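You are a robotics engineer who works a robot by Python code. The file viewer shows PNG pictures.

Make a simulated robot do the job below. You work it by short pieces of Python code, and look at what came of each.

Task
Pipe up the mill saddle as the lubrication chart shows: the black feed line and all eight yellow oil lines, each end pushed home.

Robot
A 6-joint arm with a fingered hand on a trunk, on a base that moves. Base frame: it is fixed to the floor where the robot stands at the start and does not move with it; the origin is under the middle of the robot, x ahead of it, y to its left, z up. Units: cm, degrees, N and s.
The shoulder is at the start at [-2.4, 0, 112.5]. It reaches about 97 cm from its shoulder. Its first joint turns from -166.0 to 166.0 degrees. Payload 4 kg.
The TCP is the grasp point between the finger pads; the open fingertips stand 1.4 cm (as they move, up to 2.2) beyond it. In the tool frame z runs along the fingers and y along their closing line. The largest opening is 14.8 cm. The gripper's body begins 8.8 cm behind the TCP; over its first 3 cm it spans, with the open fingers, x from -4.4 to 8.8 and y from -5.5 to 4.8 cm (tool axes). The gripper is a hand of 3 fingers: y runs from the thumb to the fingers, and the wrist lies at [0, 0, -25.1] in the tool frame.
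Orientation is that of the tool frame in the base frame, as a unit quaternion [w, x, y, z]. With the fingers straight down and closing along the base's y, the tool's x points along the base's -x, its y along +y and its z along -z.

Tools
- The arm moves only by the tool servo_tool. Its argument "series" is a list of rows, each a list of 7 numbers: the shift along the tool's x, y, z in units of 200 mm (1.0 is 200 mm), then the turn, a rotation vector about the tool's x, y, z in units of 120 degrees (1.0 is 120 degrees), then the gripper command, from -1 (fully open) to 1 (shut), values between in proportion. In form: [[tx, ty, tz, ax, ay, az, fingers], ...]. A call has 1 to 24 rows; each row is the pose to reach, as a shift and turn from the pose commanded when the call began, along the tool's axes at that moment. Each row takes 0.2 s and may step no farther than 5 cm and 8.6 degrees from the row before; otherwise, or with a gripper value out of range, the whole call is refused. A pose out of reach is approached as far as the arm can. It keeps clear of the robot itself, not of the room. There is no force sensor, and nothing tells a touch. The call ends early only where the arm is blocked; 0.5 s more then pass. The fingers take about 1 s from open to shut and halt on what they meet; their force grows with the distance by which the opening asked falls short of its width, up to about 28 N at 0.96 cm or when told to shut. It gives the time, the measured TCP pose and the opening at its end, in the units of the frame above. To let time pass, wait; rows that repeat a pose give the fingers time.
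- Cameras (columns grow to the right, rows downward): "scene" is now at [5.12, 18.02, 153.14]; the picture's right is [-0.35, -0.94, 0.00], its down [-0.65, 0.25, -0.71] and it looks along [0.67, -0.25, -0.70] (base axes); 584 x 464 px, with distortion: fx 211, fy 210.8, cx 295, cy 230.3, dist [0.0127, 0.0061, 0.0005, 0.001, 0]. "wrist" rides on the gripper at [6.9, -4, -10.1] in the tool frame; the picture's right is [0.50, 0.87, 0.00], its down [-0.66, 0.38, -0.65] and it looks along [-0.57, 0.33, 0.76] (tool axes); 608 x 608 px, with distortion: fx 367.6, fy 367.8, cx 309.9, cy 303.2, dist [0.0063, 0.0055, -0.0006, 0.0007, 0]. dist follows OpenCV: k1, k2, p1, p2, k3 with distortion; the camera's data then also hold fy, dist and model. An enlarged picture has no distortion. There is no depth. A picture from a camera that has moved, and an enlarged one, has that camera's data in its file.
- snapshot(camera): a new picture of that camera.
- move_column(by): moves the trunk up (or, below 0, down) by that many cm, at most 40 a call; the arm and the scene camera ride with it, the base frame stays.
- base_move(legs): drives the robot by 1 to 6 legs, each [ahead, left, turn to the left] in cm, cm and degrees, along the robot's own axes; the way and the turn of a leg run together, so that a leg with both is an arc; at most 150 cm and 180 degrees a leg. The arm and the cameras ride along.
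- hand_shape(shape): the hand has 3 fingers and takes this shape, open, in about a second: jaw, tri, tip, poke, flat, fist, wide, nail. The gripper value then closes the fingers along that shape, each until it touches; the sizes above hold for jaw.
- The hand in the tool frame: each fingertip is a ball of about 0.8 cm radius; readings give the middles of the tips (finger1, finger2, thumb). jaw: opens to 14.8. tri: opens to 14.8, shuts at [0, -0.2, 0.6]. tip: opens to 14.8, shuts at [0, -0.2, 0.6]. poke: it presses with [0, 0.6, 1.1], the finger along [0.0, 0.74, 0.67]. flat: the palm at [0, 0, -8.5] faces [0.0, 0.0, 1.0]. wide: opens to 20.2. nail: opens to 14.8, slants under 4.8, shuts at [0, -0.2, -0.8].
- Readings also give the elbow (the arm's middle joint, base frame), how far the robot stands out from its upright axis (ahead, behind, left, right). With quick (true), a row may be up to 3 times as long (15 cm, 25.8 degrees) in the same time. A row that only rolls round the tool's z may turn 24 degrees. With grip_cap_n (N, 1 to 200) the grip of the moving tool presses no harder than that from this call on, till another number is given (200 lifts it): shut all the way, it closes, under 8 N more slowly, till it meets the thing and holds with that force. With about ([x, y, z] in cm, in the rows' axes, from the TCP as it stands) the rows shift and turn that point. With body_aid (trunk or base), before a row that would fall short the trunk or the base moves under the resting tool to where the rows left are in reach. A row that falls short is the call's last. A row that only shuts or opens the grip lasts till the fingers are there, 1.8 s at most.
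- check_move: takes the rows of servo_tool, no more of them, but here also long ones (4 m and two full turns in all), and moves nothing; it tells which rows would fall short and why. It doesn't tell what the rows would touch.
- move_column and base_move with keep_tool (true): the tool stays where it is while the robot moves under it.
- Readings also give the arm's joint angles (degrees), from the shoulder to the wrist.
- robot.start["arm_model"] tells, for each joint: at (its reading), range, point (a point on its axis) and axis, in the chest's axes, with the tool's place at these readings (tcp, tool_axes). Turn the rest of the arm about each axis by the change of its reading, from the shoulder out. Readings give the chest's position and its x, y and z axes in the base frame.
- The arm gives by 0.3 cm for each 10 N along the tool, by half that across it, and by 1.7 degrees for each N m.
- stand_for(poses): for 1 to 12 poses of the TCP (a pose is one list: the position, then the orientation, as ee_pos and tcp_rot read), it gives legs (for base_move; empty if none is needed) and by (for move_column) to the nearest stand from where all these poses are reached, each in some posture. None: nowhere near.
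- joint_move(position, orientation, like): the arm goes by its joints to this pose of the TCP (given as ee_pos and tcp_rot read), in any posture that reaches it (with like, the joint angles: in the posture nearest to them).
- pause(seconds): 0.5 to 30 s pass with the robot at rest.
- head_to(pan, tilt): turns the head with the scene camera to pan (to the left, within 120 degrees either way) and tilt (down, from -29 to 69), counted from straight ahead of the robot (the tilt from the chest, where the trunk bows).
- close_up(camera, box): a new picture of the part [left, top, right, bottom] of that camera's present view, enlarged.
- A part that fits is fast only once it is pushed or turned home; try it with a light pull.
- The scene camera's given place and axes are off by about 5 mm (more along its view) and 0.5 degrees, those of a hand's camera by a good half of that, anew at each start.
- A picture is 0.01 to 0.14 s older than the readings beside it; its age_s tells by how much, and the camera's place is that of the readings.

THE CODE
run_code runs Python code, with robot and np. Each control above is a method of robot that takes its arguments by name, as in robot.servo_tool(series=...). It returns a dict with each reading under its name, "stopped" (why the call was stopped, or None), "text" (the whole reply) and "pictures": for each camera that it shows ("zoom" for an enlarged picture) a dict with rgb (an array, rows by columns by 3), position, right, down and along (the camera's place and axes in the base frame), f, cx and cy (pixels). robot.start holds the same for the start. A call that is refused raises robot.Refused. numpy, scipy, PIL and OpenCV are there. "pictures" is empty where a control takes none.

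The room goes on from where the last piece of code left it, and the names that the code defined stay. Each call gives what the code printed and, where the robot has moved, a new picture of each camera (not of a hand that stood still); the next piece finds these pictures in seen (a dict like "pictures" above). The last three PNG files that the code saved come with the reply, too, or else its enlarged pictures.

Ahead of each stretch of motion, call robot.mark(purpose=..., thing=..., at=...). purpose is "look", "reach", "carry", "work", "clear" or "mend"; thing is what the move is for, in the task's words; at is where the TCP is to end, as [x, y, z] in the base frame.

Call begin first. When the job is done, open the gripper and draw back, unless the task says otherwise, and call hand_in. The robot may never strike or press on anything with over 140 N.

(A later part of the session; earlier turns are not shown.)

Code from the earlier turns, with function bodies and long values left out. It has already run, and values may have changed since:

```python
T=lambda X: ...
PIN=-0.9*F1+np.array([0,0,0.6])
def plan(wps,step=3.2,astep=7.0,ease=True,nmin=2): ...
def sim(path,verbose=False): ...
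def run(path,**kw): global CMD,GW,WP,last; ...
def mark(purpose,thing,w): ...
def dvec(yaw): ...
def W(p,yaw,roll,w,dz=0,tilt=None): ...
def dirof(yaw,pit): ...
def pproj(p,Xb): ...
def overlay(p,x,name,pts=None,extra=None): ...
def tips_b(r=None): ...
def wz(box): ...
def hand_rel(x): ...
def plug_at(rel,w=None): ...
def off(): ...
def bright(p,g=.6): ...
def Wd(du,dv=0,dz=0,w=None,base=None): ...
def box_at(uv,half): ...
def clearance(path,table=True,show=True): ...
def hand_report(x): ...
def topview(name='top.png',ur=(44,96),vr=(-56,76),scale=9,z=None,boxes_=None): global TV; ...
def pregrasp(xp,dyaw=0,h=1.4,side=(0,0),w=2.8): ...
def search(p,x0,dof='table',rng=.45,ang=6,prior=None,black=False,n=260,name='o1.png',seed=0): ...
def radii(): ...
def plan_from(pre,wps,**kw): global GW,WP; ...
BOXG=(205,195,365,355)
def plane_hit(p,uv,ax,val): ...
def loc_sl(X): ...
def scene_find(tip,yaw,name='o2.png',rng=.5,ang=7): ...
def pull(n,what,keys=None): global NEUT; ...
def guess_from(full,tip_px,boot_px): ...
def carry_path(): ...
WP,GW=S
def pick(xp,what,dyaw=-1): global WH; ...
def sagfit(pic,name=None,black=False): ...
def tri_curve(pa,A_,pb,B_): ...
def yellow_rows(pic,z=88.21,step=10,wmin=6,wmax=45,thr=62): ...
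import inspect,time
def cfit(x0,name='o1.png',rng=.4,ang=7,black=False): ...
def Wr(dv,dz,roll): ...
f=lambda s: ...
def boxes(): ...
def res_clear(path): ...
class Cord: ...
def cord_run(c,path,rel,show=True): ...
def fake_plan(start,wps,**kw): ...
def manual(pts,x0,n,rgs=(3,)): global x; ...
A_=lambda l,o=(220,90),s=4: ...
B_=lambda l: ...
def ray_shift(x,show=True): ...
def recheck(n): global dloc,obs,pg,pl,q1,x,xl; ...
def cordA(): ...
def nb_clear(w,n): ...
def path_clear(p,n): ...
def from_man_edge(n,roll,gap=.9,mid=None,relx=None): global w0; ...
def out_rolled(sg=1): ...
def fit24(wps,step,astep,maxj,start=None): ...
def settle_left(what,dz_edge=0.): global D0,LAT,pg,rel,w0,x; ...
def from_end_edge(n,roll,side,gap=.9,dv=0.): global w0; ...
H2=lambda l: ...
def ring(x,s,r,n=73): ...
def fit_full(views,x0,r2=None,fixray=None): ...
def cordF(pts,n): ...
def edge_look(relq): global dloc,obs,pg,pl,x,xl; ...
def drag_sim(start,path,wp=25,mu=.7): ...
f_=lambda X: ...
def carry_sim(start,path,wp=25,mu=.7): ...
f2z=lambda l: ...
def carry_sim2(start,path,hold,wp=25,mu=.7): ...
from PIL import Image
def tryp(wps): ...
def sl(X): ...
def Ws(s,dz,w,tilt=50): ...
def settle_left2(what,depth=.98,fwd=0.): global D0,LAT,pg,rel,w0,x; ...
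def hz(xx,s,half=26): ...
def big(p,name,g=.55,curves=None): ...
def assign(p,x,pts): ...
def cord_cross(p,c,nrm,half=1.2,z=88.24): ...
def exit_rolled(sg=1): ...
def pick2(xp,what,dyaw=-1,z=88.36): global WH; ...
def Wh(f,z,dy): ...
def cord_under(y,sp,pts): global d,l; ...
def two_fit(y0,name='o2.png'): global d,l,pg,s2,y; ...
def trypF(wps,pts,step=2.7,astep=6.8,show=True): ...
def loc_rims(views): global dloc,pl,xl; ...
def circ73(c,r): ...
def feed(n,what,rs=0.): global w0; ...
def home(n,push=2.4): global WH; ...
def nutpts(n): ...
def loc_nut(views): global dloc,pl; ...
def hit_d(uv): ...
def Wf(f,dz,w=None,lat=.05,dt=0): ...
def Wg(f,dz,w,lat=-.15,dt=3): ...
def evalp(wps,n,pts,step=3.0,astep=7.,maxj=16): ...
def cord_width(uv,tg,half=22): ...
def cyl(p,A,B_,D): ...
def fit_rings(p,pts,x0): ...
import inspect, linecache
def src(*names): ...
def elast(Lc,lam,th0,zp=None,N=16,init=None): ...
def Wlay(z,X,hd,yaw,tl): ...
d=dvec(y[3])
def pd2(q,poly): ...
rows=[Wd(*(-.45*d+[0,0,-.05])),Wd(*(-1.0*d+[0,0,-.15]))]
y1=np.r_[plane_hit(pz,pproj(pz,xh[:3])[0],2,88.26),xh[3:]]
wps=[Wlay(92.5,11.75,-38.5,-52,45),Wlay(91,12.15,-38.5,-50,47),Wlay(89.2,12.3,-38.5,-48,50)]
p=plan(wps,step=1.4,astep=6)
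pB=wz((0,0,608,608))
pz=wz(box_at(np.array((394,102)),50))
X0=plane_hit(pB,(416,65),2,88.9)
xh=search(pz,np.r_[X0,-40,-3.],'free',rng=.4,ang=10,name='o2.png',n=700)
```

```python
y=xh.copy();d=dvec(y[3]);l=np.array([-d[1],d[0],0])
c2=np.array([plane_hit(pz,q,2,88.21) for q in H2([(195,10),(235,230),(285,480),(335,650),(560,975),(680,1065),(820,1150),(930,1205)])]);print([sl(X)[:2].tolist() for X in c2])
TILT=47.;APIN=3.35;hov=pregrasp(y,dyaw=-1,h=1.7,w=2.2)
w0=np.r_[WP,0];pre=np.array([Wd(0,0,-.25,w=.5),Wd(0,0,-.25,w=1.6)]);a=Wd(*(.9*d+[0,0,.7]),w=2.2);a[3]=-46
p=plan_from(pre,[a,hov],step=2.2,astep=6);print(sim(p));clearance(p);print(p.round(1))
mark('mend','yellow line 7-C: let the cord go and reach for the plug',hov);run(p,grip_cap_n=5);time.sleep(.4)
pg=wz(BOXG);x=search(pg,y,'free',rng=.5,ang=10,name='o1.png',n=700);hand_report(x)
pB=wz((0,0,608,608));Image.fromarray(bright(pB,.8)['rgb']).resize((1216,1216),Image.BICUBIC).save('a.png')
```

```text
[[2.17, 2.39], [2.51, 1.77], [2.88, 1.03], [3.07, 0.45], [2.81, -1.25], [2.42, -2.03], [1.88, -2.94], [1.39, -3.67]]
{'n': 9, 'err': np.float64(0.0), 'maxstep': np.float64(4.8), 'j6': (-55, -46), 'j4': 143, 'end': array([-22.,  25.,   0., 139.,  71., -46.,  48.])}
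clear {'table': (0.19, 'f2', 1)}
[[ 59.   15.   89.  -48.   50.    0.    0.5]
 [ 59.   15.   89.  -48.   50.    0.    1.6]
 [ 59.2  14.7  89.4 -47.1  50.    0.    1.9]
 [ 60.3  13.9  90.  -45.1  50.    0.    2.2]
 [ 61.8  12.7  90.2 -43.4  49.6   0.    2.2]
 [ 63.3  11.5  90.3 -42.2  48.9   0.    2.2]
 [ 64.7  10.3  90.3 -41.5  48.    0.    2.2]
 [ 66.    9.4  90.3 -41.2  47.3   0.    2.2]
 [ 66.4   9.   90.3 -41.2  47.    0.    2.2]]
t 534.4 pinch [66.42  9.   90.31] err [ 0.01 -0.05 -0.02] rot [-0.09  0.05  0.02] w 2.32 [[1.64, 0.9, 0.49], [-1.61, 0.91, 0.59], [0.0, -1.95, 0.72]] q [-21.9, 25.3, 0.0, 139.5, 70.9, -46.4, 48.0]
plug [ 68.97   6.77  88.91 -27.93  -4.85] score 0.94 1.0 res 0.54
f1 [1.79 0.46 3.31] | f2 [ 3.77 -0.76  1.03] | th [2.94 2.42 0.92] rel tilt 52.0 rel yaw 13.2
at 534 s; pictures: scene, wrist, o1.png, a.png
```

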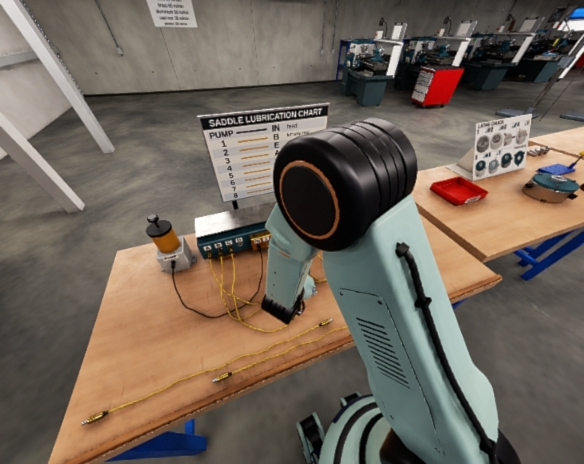

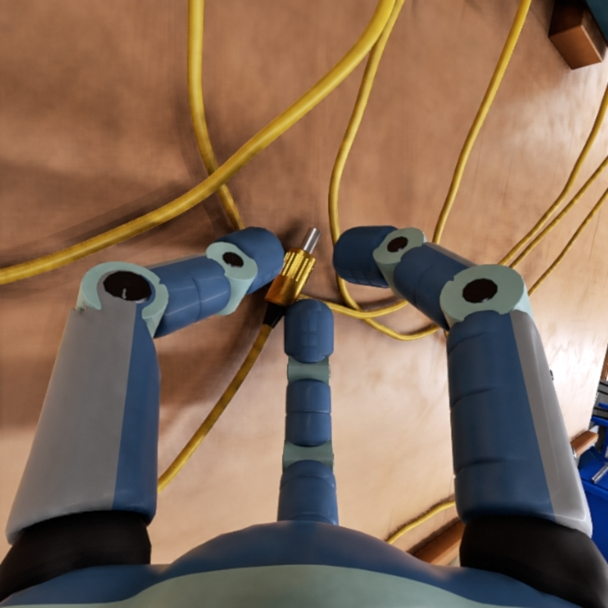

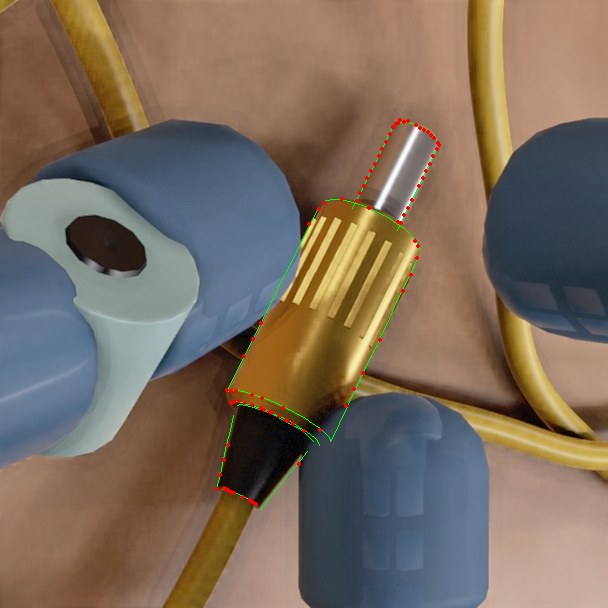

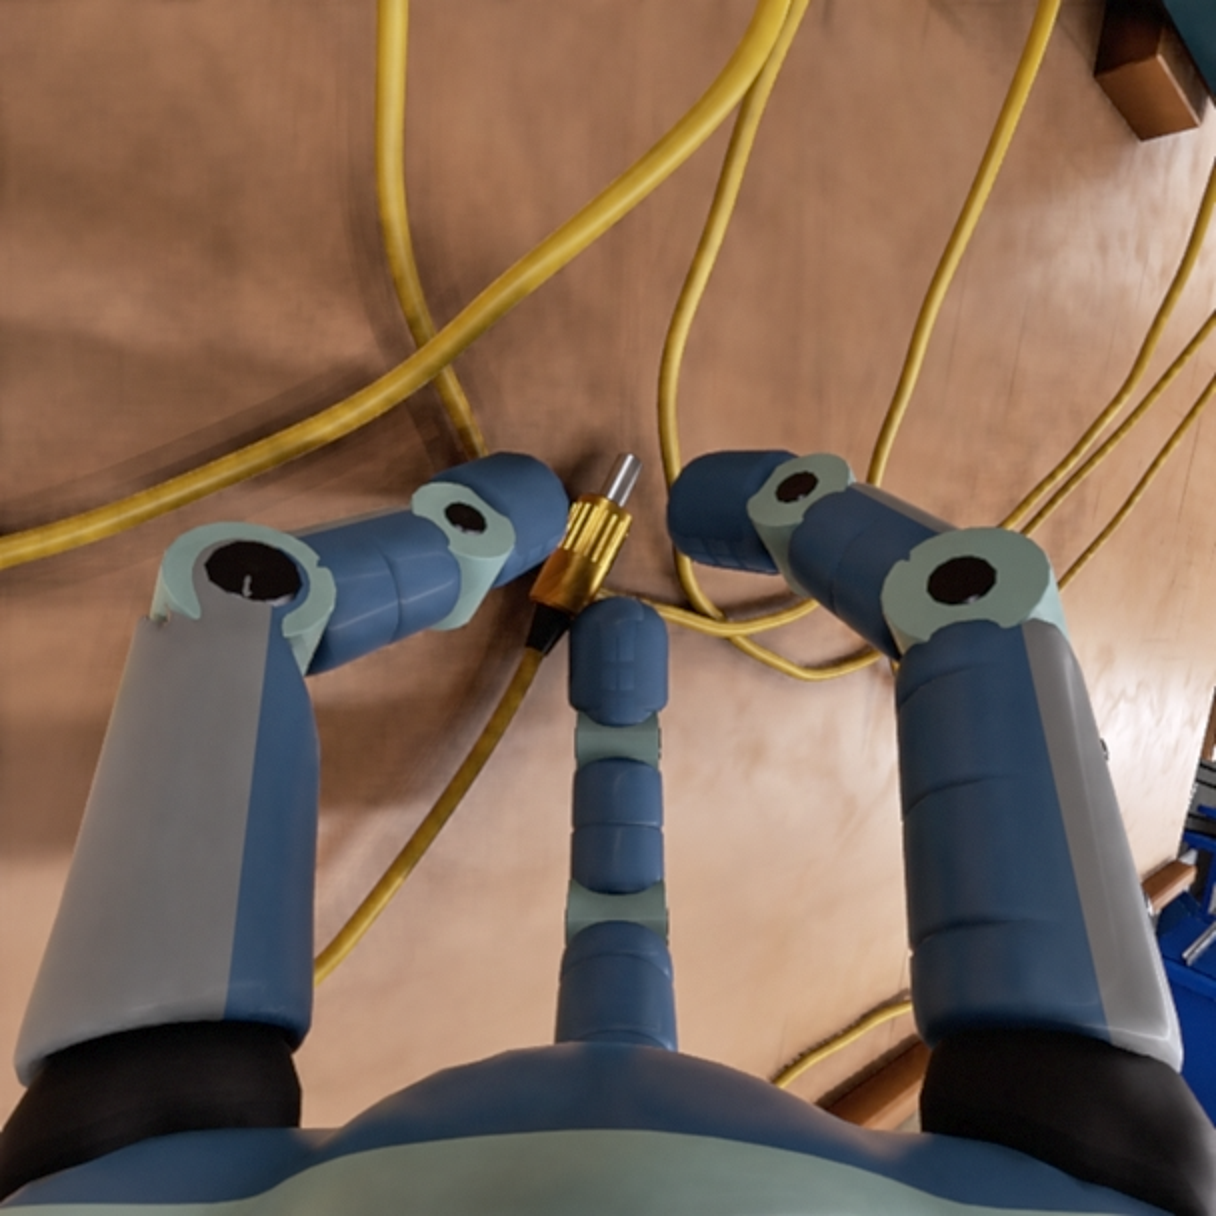

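```python
pz=hz(x,2.5,62);big(pz,'o1.png',.6);x=search(pz,x,'free',rng=.2,ang=5,name='o2.png',n=500)
y=x.copy();d=dvec(y[3]);l=np.array([-d[1],d[0],0])
c2=np.array([plane_hit(pg,q,2,88.21) for q in [(72,10),(105,75),(130,118),(232,348),(375,390),(440,407),(520,436),(590,455)]]);print(c2[:,:2].round(2).tolist());print([sl(X)[:2].tolist() for X in c2])
for yaw in(-28,-30,-32):
  for tl in(44,47,50): print(yaw,tl,sim([np.r_[(y[:3]-3.4*d)[:2],88.5,yaw,tl,0,1]]))
```

```text
plug [ 68.97   6.74  88.88 -27.87  -4.59] score 0.97 0.96 res 0.5
[[69.62, 10.87], [69.05, 10.44], [68.66, 10.11], [66.28, 8.55], [65.83, 6.38], [65.63, 5.26], [65.23, 3.73], [64.95, 2.25]]
[[1.35, 3.95], [1.66, 3.31], [1.85, 2.83], [3.22, 0.34], [2.61, -1.79], [2.27, -2.87], [1.89, -4.41], [1.46, -5.85]]
-28 44 {'n': 1, 'err': np.float64(0.0), 'maxstep': np.float64(25.1), 'j6': (-44, -44), 'j4': 145, 'end': array([-15.,  26.,   0., 145.,  46., -44.,  56.])}
-28 47 {'n': 1, 'err': np.float64(0.0), 'maxstep': np.float64(25.7), 'j6': (-49, -49), 'j4': 146, 'end': array([-16.,  27.,   0., 146.,  45., -49.,  58.])}
-28 50 {'n': 1, 'err': np.float64(0.0), 'maxstep': np.float64(26.0), 'j6': (-54, -54), 'j4': 146, 'end': array([-17.,  29.,   0., 146.,  45., -54.,  61.])}
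-30 44 {'n': 1, 'err': np.float64(0.0), 'maxstep': np.float64(21.7), 'j6': (-44, -44), 'j4': 144, 'end': array([-16.,  26.,   0., 144.,  49., -44.,  55.])}
-30 47 {'n': 1, 'err': np.float64(0.0), 'maxstep': np.float64(22.4), 'j6': (-48, -48), 'j4': 145, 'end': array([-17.,  27.,   0., 145.,  48., -48.,  58.])}
-30 50 {'n': 1, 'err': np.float64(0.0), 'maxstep': np.float64(22.8), 'j6': (-53, -53), 'j4': 146, 'end': array([-18.,  29.,   0., 146.,  48., -53.,  60.])}
-32 44 {'n': 1, 'err': np.float64(0.0), 'maxstep': np.float64(18.3), 'j6': (-43, -43), 'j4': 143, 'end': array([-17.,  26.,   0., 143.,  53., -43.,  54.])}
-32 47 {'n': 1, 'err': np.float64(0.0), 'maxstep': np.float64(19.1), 'j6': (-48, -48), 'j4': 144, 'end': array([-18.,  28.,   0., 144.,  52., -48.,  57.])}
-32 50 {'n': 1, 'err': np.float64(0.0), 'maxstep': np.float64(19.5), 'j6': (-53, -53), 'j4': 145, 'end': array([-19.,  30.,   0., 145.,  51., -53.,  59.])}
at 534 s; pictures: o1.png, o2.png
```

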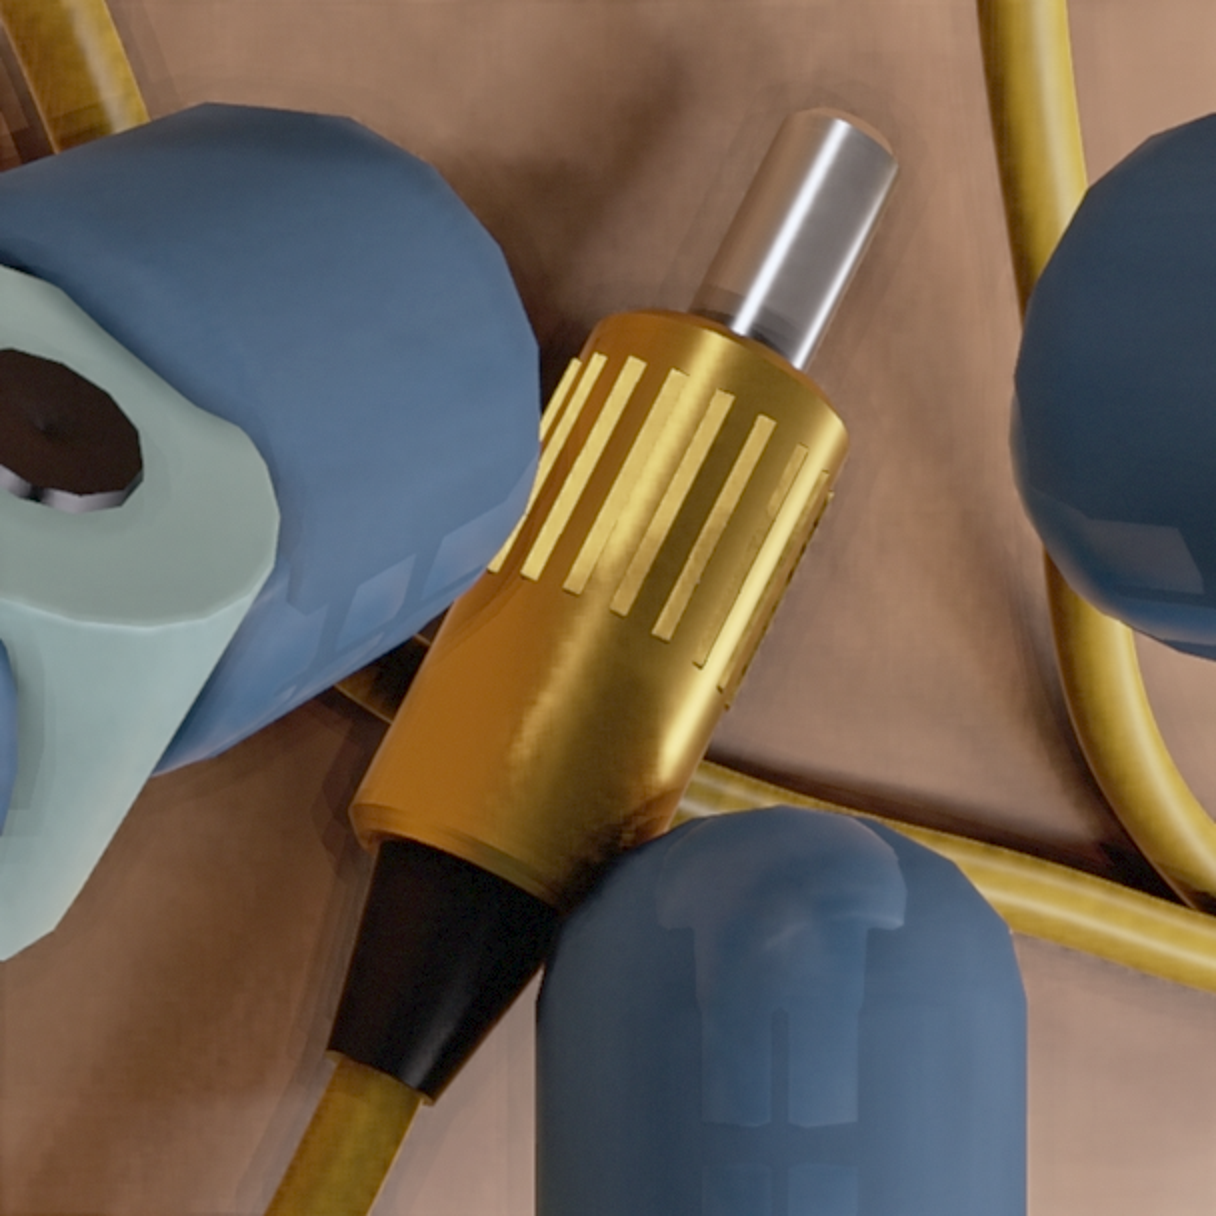

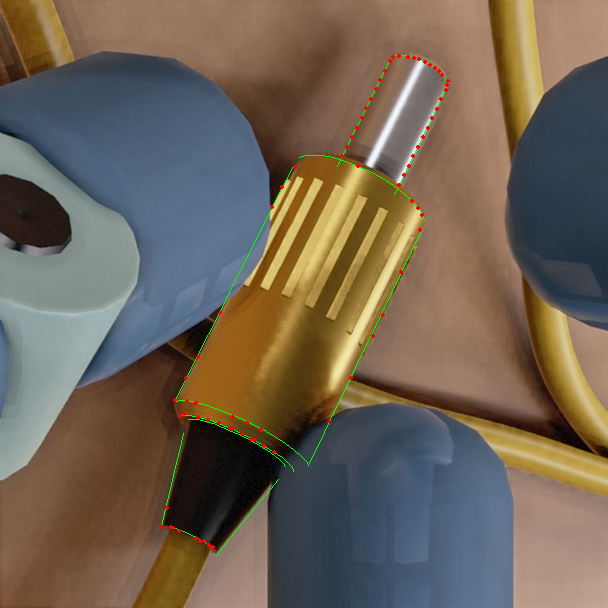

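```python
print(tips_b().round(2),off().round(2),PIN)
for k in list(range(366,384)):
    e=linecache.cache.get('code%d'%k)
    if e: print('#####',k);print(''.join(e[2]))
```

```text
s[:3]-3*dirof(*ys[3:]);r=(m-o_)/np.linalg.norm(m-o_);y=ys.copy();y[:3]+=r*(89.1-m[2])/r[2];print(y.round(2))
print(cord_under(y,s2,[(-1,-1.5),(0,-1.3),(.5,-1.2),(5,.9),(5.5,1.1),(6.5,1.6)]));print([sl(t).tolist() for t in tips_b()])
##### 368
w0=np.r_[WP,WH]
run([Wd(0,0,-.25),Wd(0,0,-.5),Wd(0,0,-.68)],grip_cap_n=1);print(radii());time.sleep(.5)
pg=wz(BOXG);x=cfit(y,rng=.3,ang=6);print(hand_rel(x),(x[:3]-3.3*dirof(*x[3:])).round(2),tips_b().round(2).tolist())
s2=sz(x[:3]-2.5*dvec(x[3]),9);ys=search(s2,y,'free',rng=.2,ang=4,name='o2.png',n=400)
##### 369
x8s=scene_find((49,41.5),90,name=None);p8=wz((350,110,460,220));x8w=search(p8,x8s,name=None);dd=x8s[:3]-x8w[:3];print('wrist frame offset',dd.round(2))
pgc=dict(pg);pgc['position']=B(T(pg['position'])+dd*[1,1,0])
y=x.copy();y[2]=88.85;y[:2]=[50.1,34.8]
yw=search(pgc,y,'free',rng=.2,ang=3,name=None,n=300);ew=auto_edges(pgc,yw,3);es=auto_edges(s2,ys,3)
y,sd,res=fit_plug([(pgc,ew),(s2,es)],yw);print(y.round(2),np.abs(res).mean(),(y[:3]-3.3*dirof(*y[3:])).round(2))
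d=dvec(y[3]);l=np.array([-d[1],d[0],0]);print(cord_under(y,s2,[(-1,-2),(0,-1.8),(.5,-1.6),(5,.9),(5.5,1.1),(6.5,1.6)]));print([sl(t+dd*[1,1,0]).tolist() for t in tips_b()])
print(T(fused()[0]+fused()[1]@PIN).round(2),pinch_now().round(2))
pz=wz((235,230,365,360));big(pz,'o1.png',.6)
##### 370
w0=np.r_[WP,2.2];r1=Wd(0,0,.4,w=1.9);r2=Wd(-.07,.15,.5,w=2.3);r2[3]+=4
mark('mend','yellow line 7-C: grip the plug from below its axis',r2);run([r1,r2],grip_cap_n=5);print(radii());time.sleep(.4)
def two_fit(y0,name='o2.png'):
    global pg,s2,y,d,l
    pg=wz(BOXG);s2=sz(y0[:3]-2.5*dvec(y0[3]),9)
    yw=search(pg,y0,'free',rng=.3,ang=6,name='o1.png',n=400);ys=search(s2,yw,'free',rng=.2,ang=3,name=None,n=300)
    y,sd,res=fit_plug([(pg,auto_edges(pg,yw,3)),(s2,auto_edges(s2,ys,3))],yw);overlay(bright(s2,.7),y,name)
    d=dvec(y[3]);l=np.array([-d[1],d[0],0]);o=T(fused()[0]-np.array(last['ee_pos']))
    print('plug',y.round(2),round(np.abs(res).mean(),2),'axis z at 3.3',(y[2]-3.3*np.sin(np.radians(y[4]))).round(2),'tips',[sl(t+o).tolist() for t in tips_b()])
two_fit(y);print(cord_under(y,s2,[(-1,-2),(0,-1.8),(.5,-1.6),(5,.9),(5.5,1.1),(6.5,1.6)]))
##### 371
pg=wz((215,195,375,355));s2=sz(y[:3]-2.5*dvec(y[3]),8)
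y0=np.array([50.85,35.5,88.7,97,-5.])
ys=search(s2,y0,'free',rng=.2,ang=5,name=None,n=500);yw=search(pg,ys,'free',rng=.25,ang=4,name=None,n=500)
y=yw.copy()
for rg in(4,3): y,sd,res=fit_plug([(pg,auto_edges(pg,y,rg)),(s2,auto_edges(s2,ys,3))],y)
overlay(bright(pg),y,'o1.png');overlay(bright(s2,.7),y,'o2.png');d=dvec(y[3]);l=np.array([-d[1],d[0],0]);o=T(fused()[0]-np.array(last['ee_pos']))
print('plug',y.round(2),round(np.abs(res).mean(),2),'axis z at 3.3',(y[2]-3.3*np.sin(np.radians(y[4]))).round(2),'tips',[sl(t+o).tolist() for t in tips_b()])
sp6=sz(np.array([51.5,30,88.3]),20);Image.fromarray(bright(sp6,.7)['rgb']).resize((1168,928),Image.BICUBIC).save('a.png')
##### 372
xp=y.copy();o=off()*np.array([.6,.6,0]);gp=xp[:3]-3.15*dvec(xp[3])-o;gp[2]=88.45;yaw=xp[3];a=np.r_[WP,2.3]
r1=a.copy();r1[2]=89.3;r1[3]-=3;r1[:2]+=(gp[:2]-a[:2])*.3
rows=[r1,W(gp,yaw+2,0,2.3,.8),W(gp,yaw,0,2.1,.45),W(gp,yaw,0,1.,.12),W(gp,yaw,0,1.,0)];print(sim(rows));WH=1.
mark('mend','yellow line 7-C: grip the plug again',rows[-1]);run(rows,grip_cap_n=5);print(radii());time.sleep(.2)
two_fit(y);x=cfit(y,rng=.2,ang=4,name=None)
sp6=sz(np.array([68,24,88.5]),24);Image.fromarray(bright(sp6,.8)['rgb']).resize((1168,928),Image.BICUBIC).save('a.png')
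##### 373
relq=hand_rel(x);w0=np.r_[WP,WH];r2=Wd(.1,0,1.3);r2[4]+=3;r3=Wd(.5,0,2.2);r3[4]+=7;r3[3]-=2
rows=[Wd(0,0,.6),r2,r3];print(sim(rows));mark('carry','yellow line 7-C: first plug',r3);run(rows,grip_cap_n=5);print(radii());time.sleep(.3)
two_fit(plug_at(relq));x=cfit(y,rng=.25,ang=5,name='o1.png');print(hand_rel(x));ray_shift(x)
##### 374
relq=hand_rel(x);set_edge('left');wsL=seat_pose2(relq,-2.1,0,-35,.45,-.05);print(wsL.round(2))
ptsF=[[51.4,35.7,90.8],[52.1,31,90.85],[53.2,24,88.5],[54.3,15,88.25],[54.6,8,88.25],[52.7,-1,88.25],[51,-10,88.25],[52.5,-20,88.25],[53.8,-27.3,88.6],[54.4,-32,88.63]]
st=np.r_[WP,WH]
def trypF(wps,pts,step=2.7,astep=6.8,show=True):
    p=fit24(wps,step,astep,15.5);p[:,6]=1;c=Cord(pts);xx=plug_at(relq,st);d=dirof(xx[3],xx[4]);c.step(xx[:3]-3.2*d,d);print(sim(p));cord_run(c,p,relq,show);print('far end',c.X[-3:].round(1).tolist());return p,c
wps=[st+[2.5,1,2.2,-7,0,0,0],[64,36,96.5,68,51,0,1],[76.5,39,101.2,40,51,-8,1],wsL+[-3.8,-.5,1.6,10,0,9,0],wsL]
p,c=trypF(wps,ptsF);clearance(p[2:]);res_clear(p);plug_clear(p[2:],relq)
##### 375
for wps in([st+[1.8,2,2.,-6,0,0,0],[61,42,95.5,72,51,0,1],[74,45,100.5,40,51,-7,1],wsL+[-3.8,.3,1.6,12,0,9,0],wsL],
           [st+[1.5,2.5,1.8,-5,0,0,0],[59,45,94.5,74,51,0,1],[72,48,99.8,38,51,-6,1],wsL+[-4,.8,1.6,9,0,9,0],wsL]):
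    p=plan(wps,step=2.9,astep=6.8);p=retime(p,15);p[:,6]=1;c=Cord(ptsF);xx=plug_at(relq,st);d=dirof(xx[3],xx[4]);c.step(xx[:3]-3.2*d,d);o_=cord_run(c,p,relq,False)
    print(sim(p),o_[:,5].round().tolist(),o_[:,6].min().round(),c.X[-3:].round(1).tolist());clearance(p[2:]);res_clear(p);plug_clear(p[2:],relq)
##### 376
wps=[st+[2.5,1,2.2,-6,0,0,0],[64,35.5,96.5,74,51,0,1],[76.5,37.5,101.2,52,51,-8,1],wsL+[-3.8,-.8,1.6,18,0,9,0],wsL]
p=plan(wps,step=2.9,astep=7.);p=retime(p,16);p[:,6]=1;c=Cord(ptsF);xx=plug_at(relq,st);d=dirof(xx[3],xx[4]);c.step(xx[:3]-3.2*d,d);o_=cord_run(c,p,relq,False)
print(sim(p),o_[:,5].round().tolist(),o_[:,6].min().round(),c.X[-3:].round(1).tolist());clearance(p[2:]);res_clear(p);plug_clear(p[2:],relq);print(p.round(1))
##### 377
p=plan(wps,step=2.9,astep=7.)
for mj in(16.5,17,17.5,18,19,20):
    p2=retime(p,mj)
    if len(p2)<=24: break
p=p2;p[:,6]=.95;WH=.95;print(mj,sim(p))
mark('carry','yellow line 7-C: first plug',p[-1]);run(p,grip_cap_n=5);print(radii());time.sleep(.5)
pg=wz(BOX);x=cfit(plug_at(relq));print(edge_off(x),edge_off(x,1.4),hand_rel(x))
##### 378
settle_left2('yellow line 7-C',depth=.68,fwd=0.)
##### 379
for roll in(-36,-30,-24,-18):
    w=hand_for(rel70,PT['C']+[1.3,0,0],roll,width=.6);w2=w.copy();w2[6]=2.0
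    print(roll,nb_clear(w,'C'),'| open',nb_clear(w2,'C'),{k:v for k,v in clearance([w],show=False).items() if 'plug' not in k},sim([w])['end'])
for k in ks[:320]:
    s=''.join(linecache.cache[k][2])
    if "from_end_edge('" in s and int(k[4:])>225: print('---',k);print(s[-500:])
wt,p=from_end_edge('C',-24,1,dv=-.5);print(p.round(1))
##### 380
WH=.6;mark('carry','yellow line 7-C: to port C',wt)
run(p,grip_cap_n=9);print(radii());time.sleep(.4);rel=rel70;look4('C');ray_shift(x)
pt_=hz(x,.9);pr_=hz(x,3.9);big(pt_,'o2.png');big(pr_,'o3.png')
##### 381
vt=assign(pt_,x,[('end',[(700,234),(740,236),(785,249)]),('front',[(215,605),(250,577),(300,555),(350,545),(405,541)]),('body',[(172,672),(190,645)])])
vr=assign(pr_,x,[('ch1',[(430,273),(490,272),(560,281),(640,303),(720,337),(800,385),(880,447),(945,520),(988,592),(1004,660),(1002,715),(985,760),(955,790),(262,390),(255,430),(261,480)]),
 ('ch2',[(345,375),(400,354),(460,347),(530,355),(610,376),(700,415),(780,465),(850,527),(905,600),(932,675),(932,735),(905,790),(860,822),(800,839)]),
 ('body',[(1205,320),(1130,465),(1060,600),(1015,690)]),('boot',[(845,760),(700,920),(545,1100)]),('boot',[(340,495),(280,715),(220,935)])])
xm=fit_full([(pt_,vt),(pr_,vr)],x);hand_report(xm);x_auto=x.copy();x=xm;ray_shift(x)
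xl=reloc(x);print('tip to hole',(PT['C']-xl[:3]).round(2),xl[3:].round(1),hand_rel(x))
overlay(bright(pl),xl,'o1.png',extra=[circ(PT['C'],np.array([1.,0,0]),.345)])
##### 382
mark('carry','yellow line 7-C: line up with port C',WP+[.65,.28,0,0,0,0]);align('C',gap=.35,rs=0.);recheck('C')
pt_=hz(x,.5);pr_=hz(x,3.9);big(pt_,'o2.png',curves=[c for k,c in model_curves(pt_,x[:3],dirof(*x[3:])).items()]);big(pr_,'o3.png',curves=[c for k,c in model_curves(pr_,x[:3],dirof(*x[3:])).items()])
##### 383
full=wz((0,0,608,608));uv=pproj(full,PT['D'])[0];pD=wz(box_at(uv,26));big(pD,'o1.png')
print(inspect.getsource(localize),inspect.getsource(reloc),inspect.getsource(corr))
at 534 s; pictures: none, as the robot has not moved
```

```python
print(tips_b().round(2).tolist(),off().round(2))
y=x.copy();o_=T(pg['position']);m=y[:3]-3.15*dirof(*y[3:]);r_=(m-o_)/np.linalg.norm(m-o_);y[:3]+=r_*(89.05-m[2])/r_[2];print(y.round(2));d=dvec(y[3]);l=np.array([-d[1],d[0],0])
TILT=46.;gp=y[:3]-3.55*d;gp[2]=88.6;yaw=-29
rows=[W(gp*.5+.5*WP[:3],-35,0,2.2,.8),W(gp,-30,0,2.15,1.45),W(gp,yaw,0,2.1,.8),W(gp,yaw,0,2.0,.3),W(gp,yaw,0,2.0,.05)];print(sim(rows),np.round(rows,2))
mark('reach','yellow line 7-C: second plug',rows[-1]);run(rows,grip_cap_n=5);print(radii());time.sleep(.3)
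pg=wz(BOXG);x=search(pg,y,'free',rng=.3,ang=8,name='o1.png',n=600);hand_report(x);print(tips_b().round(2).tolist())
```

```text
[[67.83, 7.82, 92.36], [65.37, 7.8, 90.24], [67.58, 10.23, 90.12]] [-0.04 -0.08 -0.  ]
[ 68.96   6.69  88.8  -27.87  -4.59]
{'n': 5, 'err': np.float64(0.0), 'maxstep': np.float64(10.4), 'j6': (-47, -45), 'j4': 146, 'end': array([-16.,  26.,   0., 145.,  47., -47.,  57.])} [[ 66.12   8.69  90.26 -35.    46.     0.     2.2 ]
 [ 65.82   8.34  90.05 -30.    46.     0.     2.15]
 [ 65.82   8.34  89.4  -29.    46.     0.     2.1 ]
 [ 65.82   8.34  88.9  -29.    46.     0.     2.  ]
 [ 65.82   8.34  88.65 -29.    46.     0.     2.  ]]
t 535.9 pinch [65.75  8.29 88.81] err [-0.07 -0.06  0.16] rot [-0.15 -0.38 -0.03] w 1.93 [[1.52, 0.93, 0.57], [-1.27, 0.81, 0.47], [0.02, -1.68, 0.51]] q [-16.4, 26.1, 0.0, 145.7, 47.2, -47.2, 57.1]
[1.78 1.51 1.68]
plug [ 69.11   6.94  88.94 -24.52  -2.06] score 0.92 0.9 res 0.65
f1 [ 1.83 -0.36  1.73] | f2 [ 3.64 -1.51 -0.06] | th [ 3.48  1.29 -0.18] rel tilt 48.5 rel yaw 4.5
[[67.35, 7.35, 90.73], [65.17, 7.08, 89.0], [66.48, 9.56, 88.88]]
at 536 s; pictures: scene, wrist, o1.png
```

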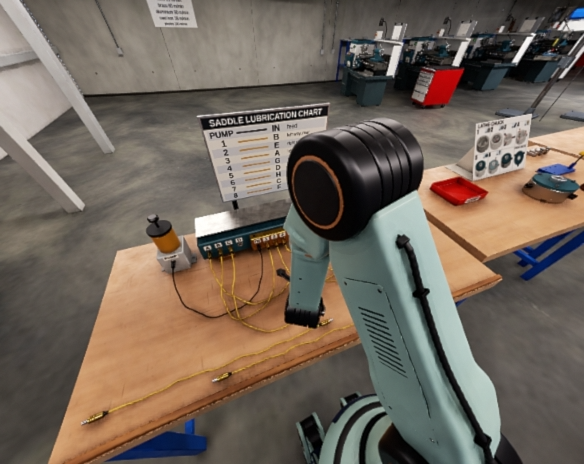

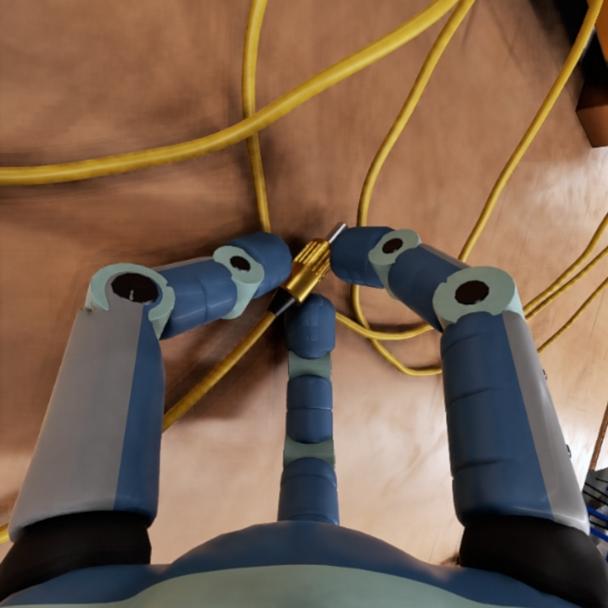

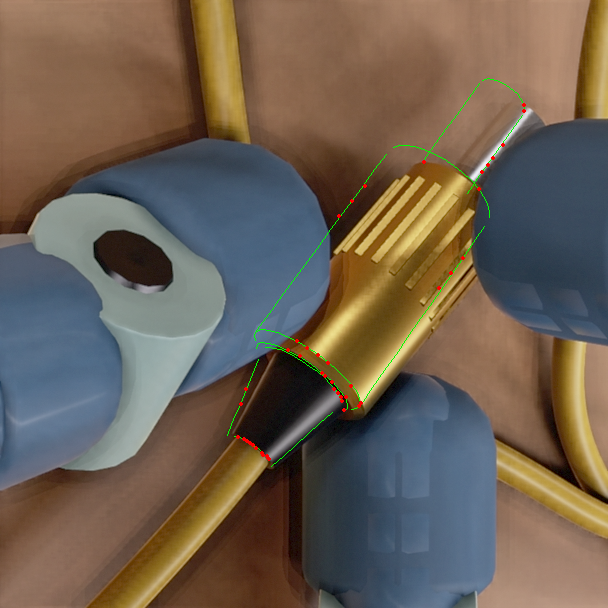

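```python
x=search(pg,y+[-.02,-.05,0,0,0],'free',rng=.15,ang=4,name='o1.png',n=600,seed=3);hand_report(x)
pz=hz(x,2.7,58);big(pz,'o2.png',.55)
```

```text
plug [ 68.96   6.63  89.06 -28.29  -0.59] score 0.91 0.91 res 0.56
f1 [ 1.77 -0.14  1.65] | f2 [ 3.55 -1.4  -0.09] | th [ 3.57  1.4  -0.21] rel tilt 47.0 rel yaw 0.7
at 536 s; pictures: o1.png, o2.png
```

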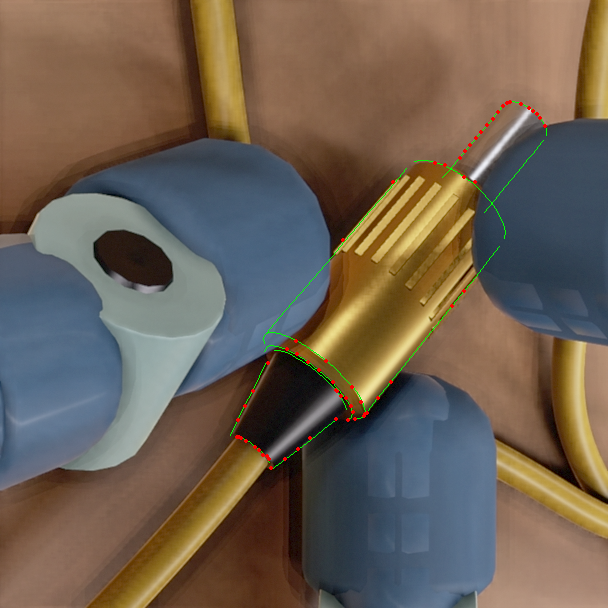

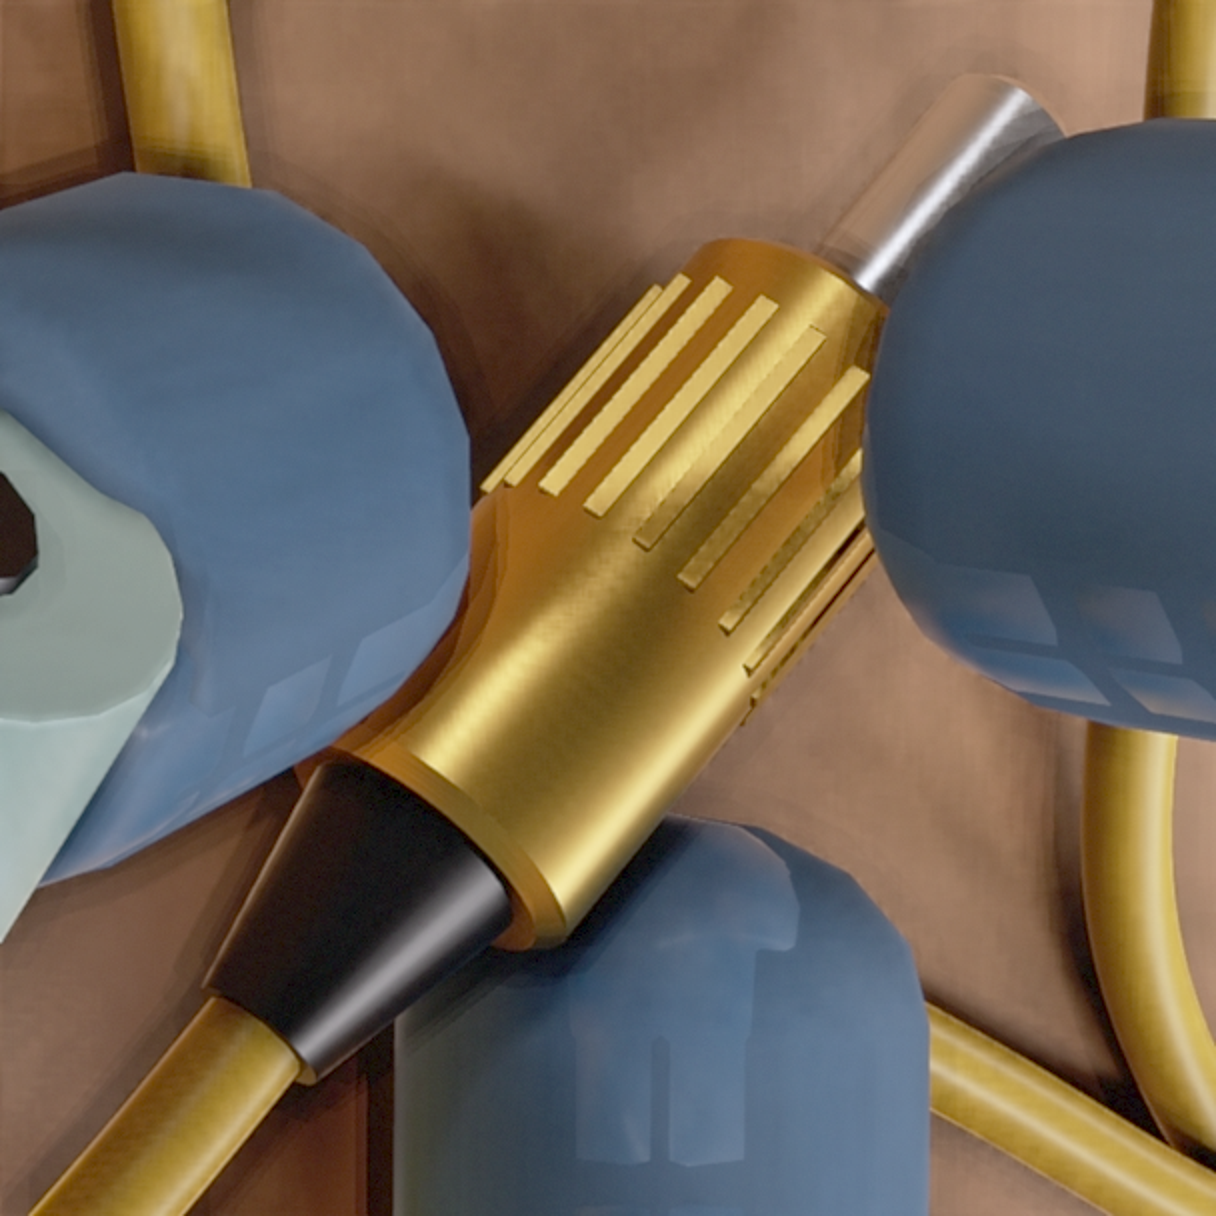

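```python
w0=np.r_[WP,GW];d=dvec(x[3]);l=np.array([-d[1],d[0],0])
rows=[Wf(0,.06,2.35,lat=0),Wf(.27,.04,2.35,lat=0),Wf(.27,-.08,1.6,lat=0),Wf(.27,-.15,1.0,lat=0)];WH=1.
run(rows,grip_cap_n=5);print(radii());time.sleep(.3)
pg=wz(BOXG);x=cfit(x+[0,0,-.1,0,-3],rng=.2,ang=5);print(tips_b().round(2).tolist())
pz=hz(x,2.7,58);big(pz,'o2.png',.55)
```

```text
t 537.7 pinch [66.07  8.3  88.72] err [0.01 0.08 0.22] rot [-0.16 -0.24 -0.04] w 1.88 [[0.97, 0.55, 0.27], [-1.2, 0.88, 0.39], [-0.01, -1.34, 0.39]] q [-16.1, 26.4, 0.0, 145.2, 47.0, -47.0, 57.0]
[1.12 1.49 1.34]
plug [ 69.16   6.25  89.3  -30.99  -0.42] score 0.87 0.91 res 0.45
centred [ 69.15   6.35  89.42 -30.99  -0.42]
f1 [2.47 0.14 0.92] | f2 [ 3.52 -1.27 -0.41] | th [ 3.66  1.24 -0.47] rel tilt 46.7 rel yaw -2.0
[[67.1, 7.74, 90.36], [65.48, 7.07, 89.04], [66.65, 9.3, 88.98]]
at 538 s; pictures: scene, wrist, o1.png, o2.png
```

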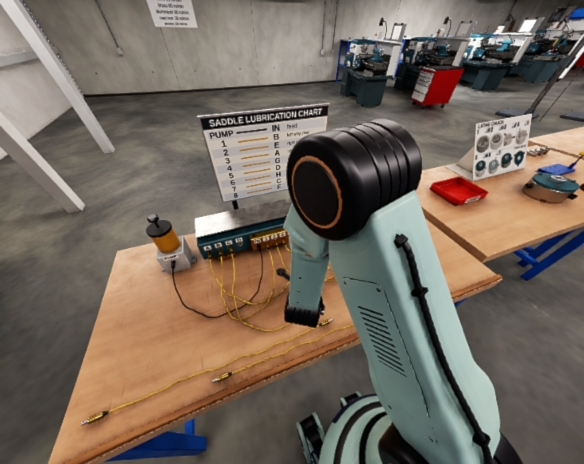

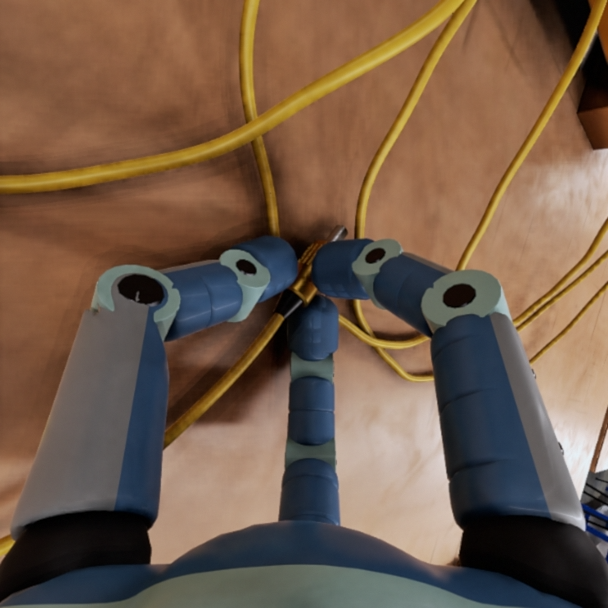

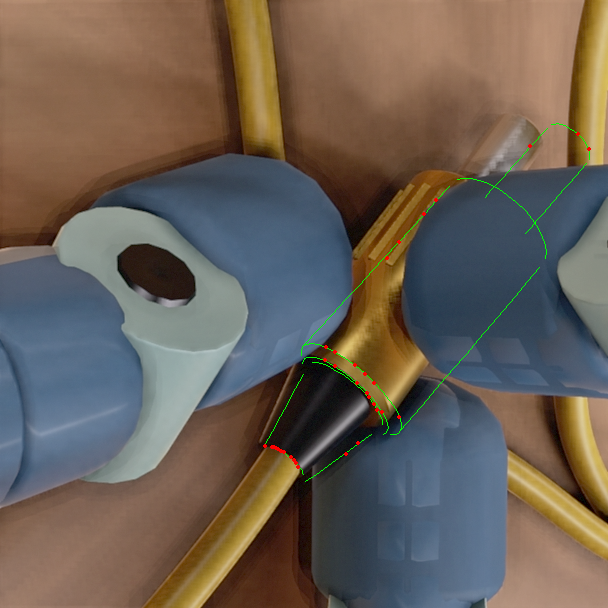

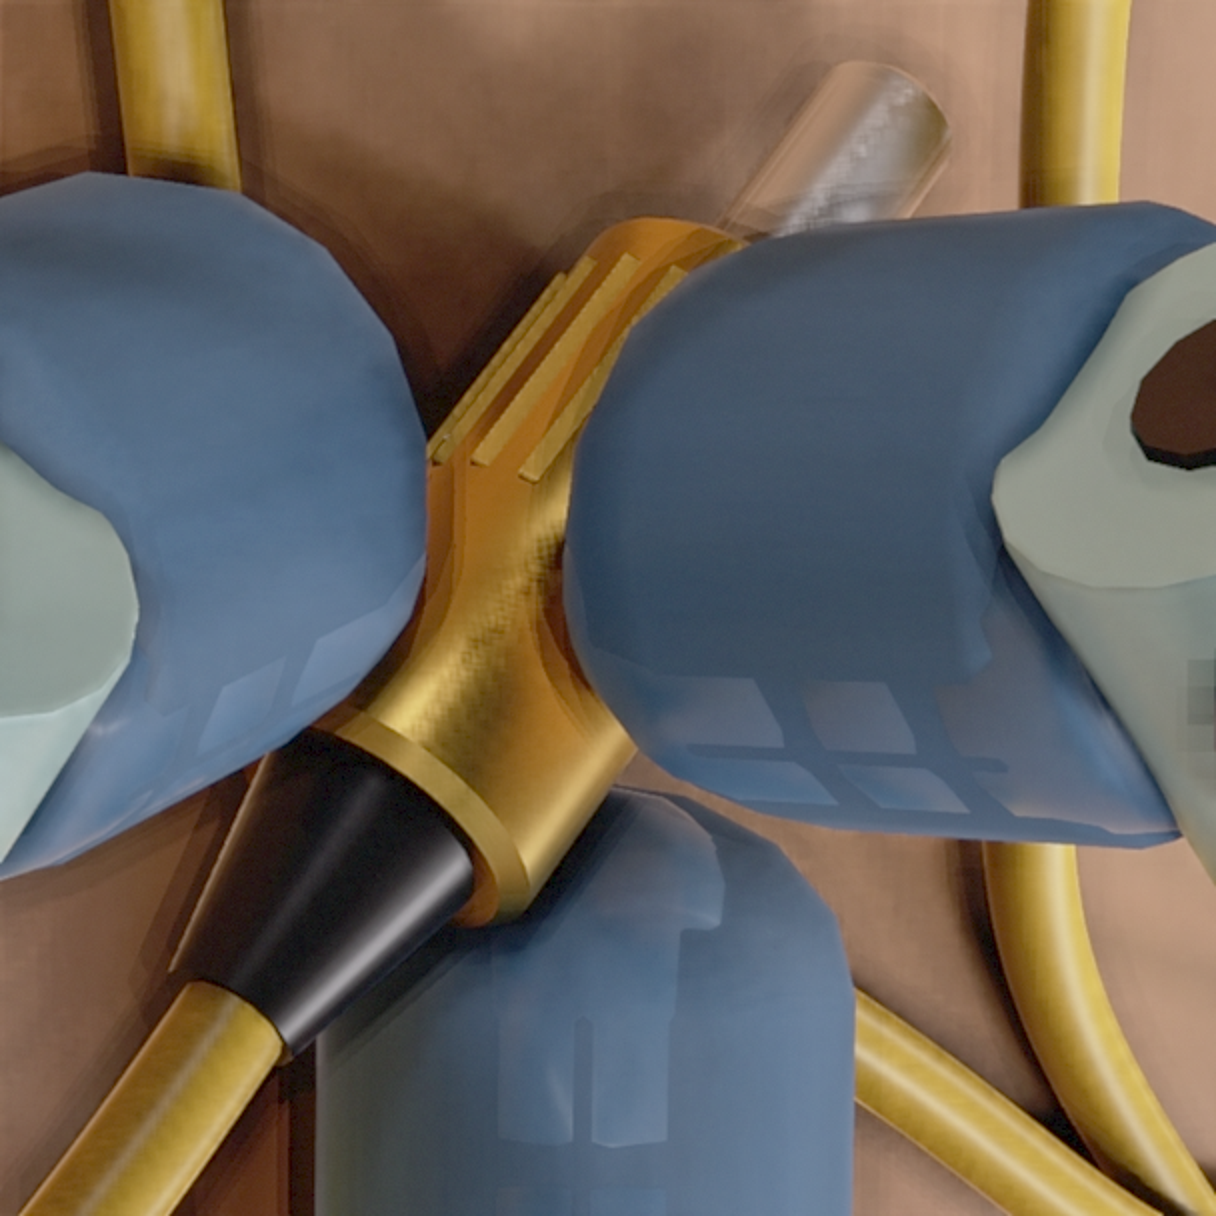

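```python
x0=np.r_[69.0,6.6,88.45,-28,-11.]
vr=assign(pz,x0,[('end',[(838,66),(870,62),(910,75),(940,105),(950,135)]),('front',[(610,227),(650,217),(700,222),(740,240)]),('ch1',[(345,705),(400,742),(460,795),(505,845),(528,890),(520,915)]),
 ('ch2',[(322,728),(380,762),(440,810),(480,855),(497,895)]),('body',[(630,758),(590,815),(545,875)]),('body',[(585,255)]),('boot',[(450,915),(380,975),(305,1040)]),('boot',[(265,765),(220,865),(175,962)])])
xm=fit_full([(pz,vr)],x0);hand_report(xm);overlay(bright(pg),xm,'o1.png');print((xm[:3]-3.15*dirof(*xm[3:])).round(2))
```

```text
[ 69.217   6.42   88.704 -28.907  -6.185   3.852   0.557] [0.026 0.062 0.068 0.473 0.55  0.012 0.016] 0.66
f1 [2.65 0.13 1.38] | f2 [ 3.6  -1.24 -0.06] | th [ 3.65  1.28 -0.12] rel tilt 52.5 rel yaw 0.1
[66.48  7.93 89.04]
at 538 s; pictures: o1.png
```

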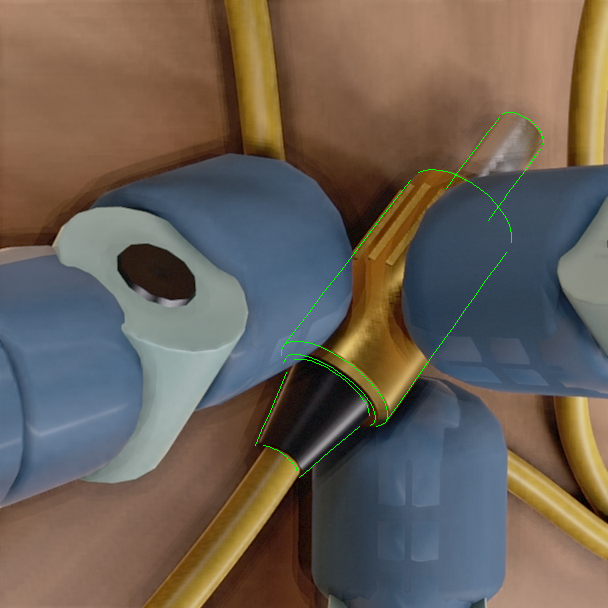

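```python
x=xm[:5].copy();relq=hand_rel(x);w0=np.r_[WP,WH];r2=Wd(.15,.05,1.3);r2[4]+=2;r3=Wd(.5,.2,2.1);r3[4]+=5;r3[3]-=1
rows=[Wd(0,0,.6),r2,r3];print(sim(rows));mark('carry','yellow line 7-C: second plug',r3);run(rows,grip_cap_n=5);print(radii());time.sleep(.3)
pg=wz(BOXG);x=cfit(plug_at(relq),rng=.15,ang=5);pz=hz(x,2.7,58);big(pz,'o2.png',.55)
```

```text
{'n': 3, 'err': np.float64(0.0), 'maxstep': np.float64(3.5), 'j6': (-52, -46), 'j4': 146, 'end': array([-19.,  26.,   0., 146.,  51., -52.,  57.])}
t 539.0 pinch [66.66  8.4  90.56] err [ 0.1  -0.01 -0.04] rot [-0.16 -0.11  0.01] w 1.63 [[0.86, 0.47, 0.47], [-1.14, 0.78, 0.5], [0.02, -1.45, 0.48]] q [-18.8, 26.1, 0.0, 145.7, 50.4, -52.4, 56.9]
[0.98 1.38 1.45]
plug [ 69.79   6.64  90.7  -29.52  -3.55] score 1.0 1.0 res 0.41
centred [ 69.79   6.64  90.69 -29.52  -3.55]
f1 [2.57 0.01 1.21] | f2 [ 3.47 -1.25 -0.09] | th [ 3.53  1.26 -0.17] rel tilt 54.7 rel yaw 0.5
at 539 s; pictures: scene, wrist, o1.png, o2.png
```

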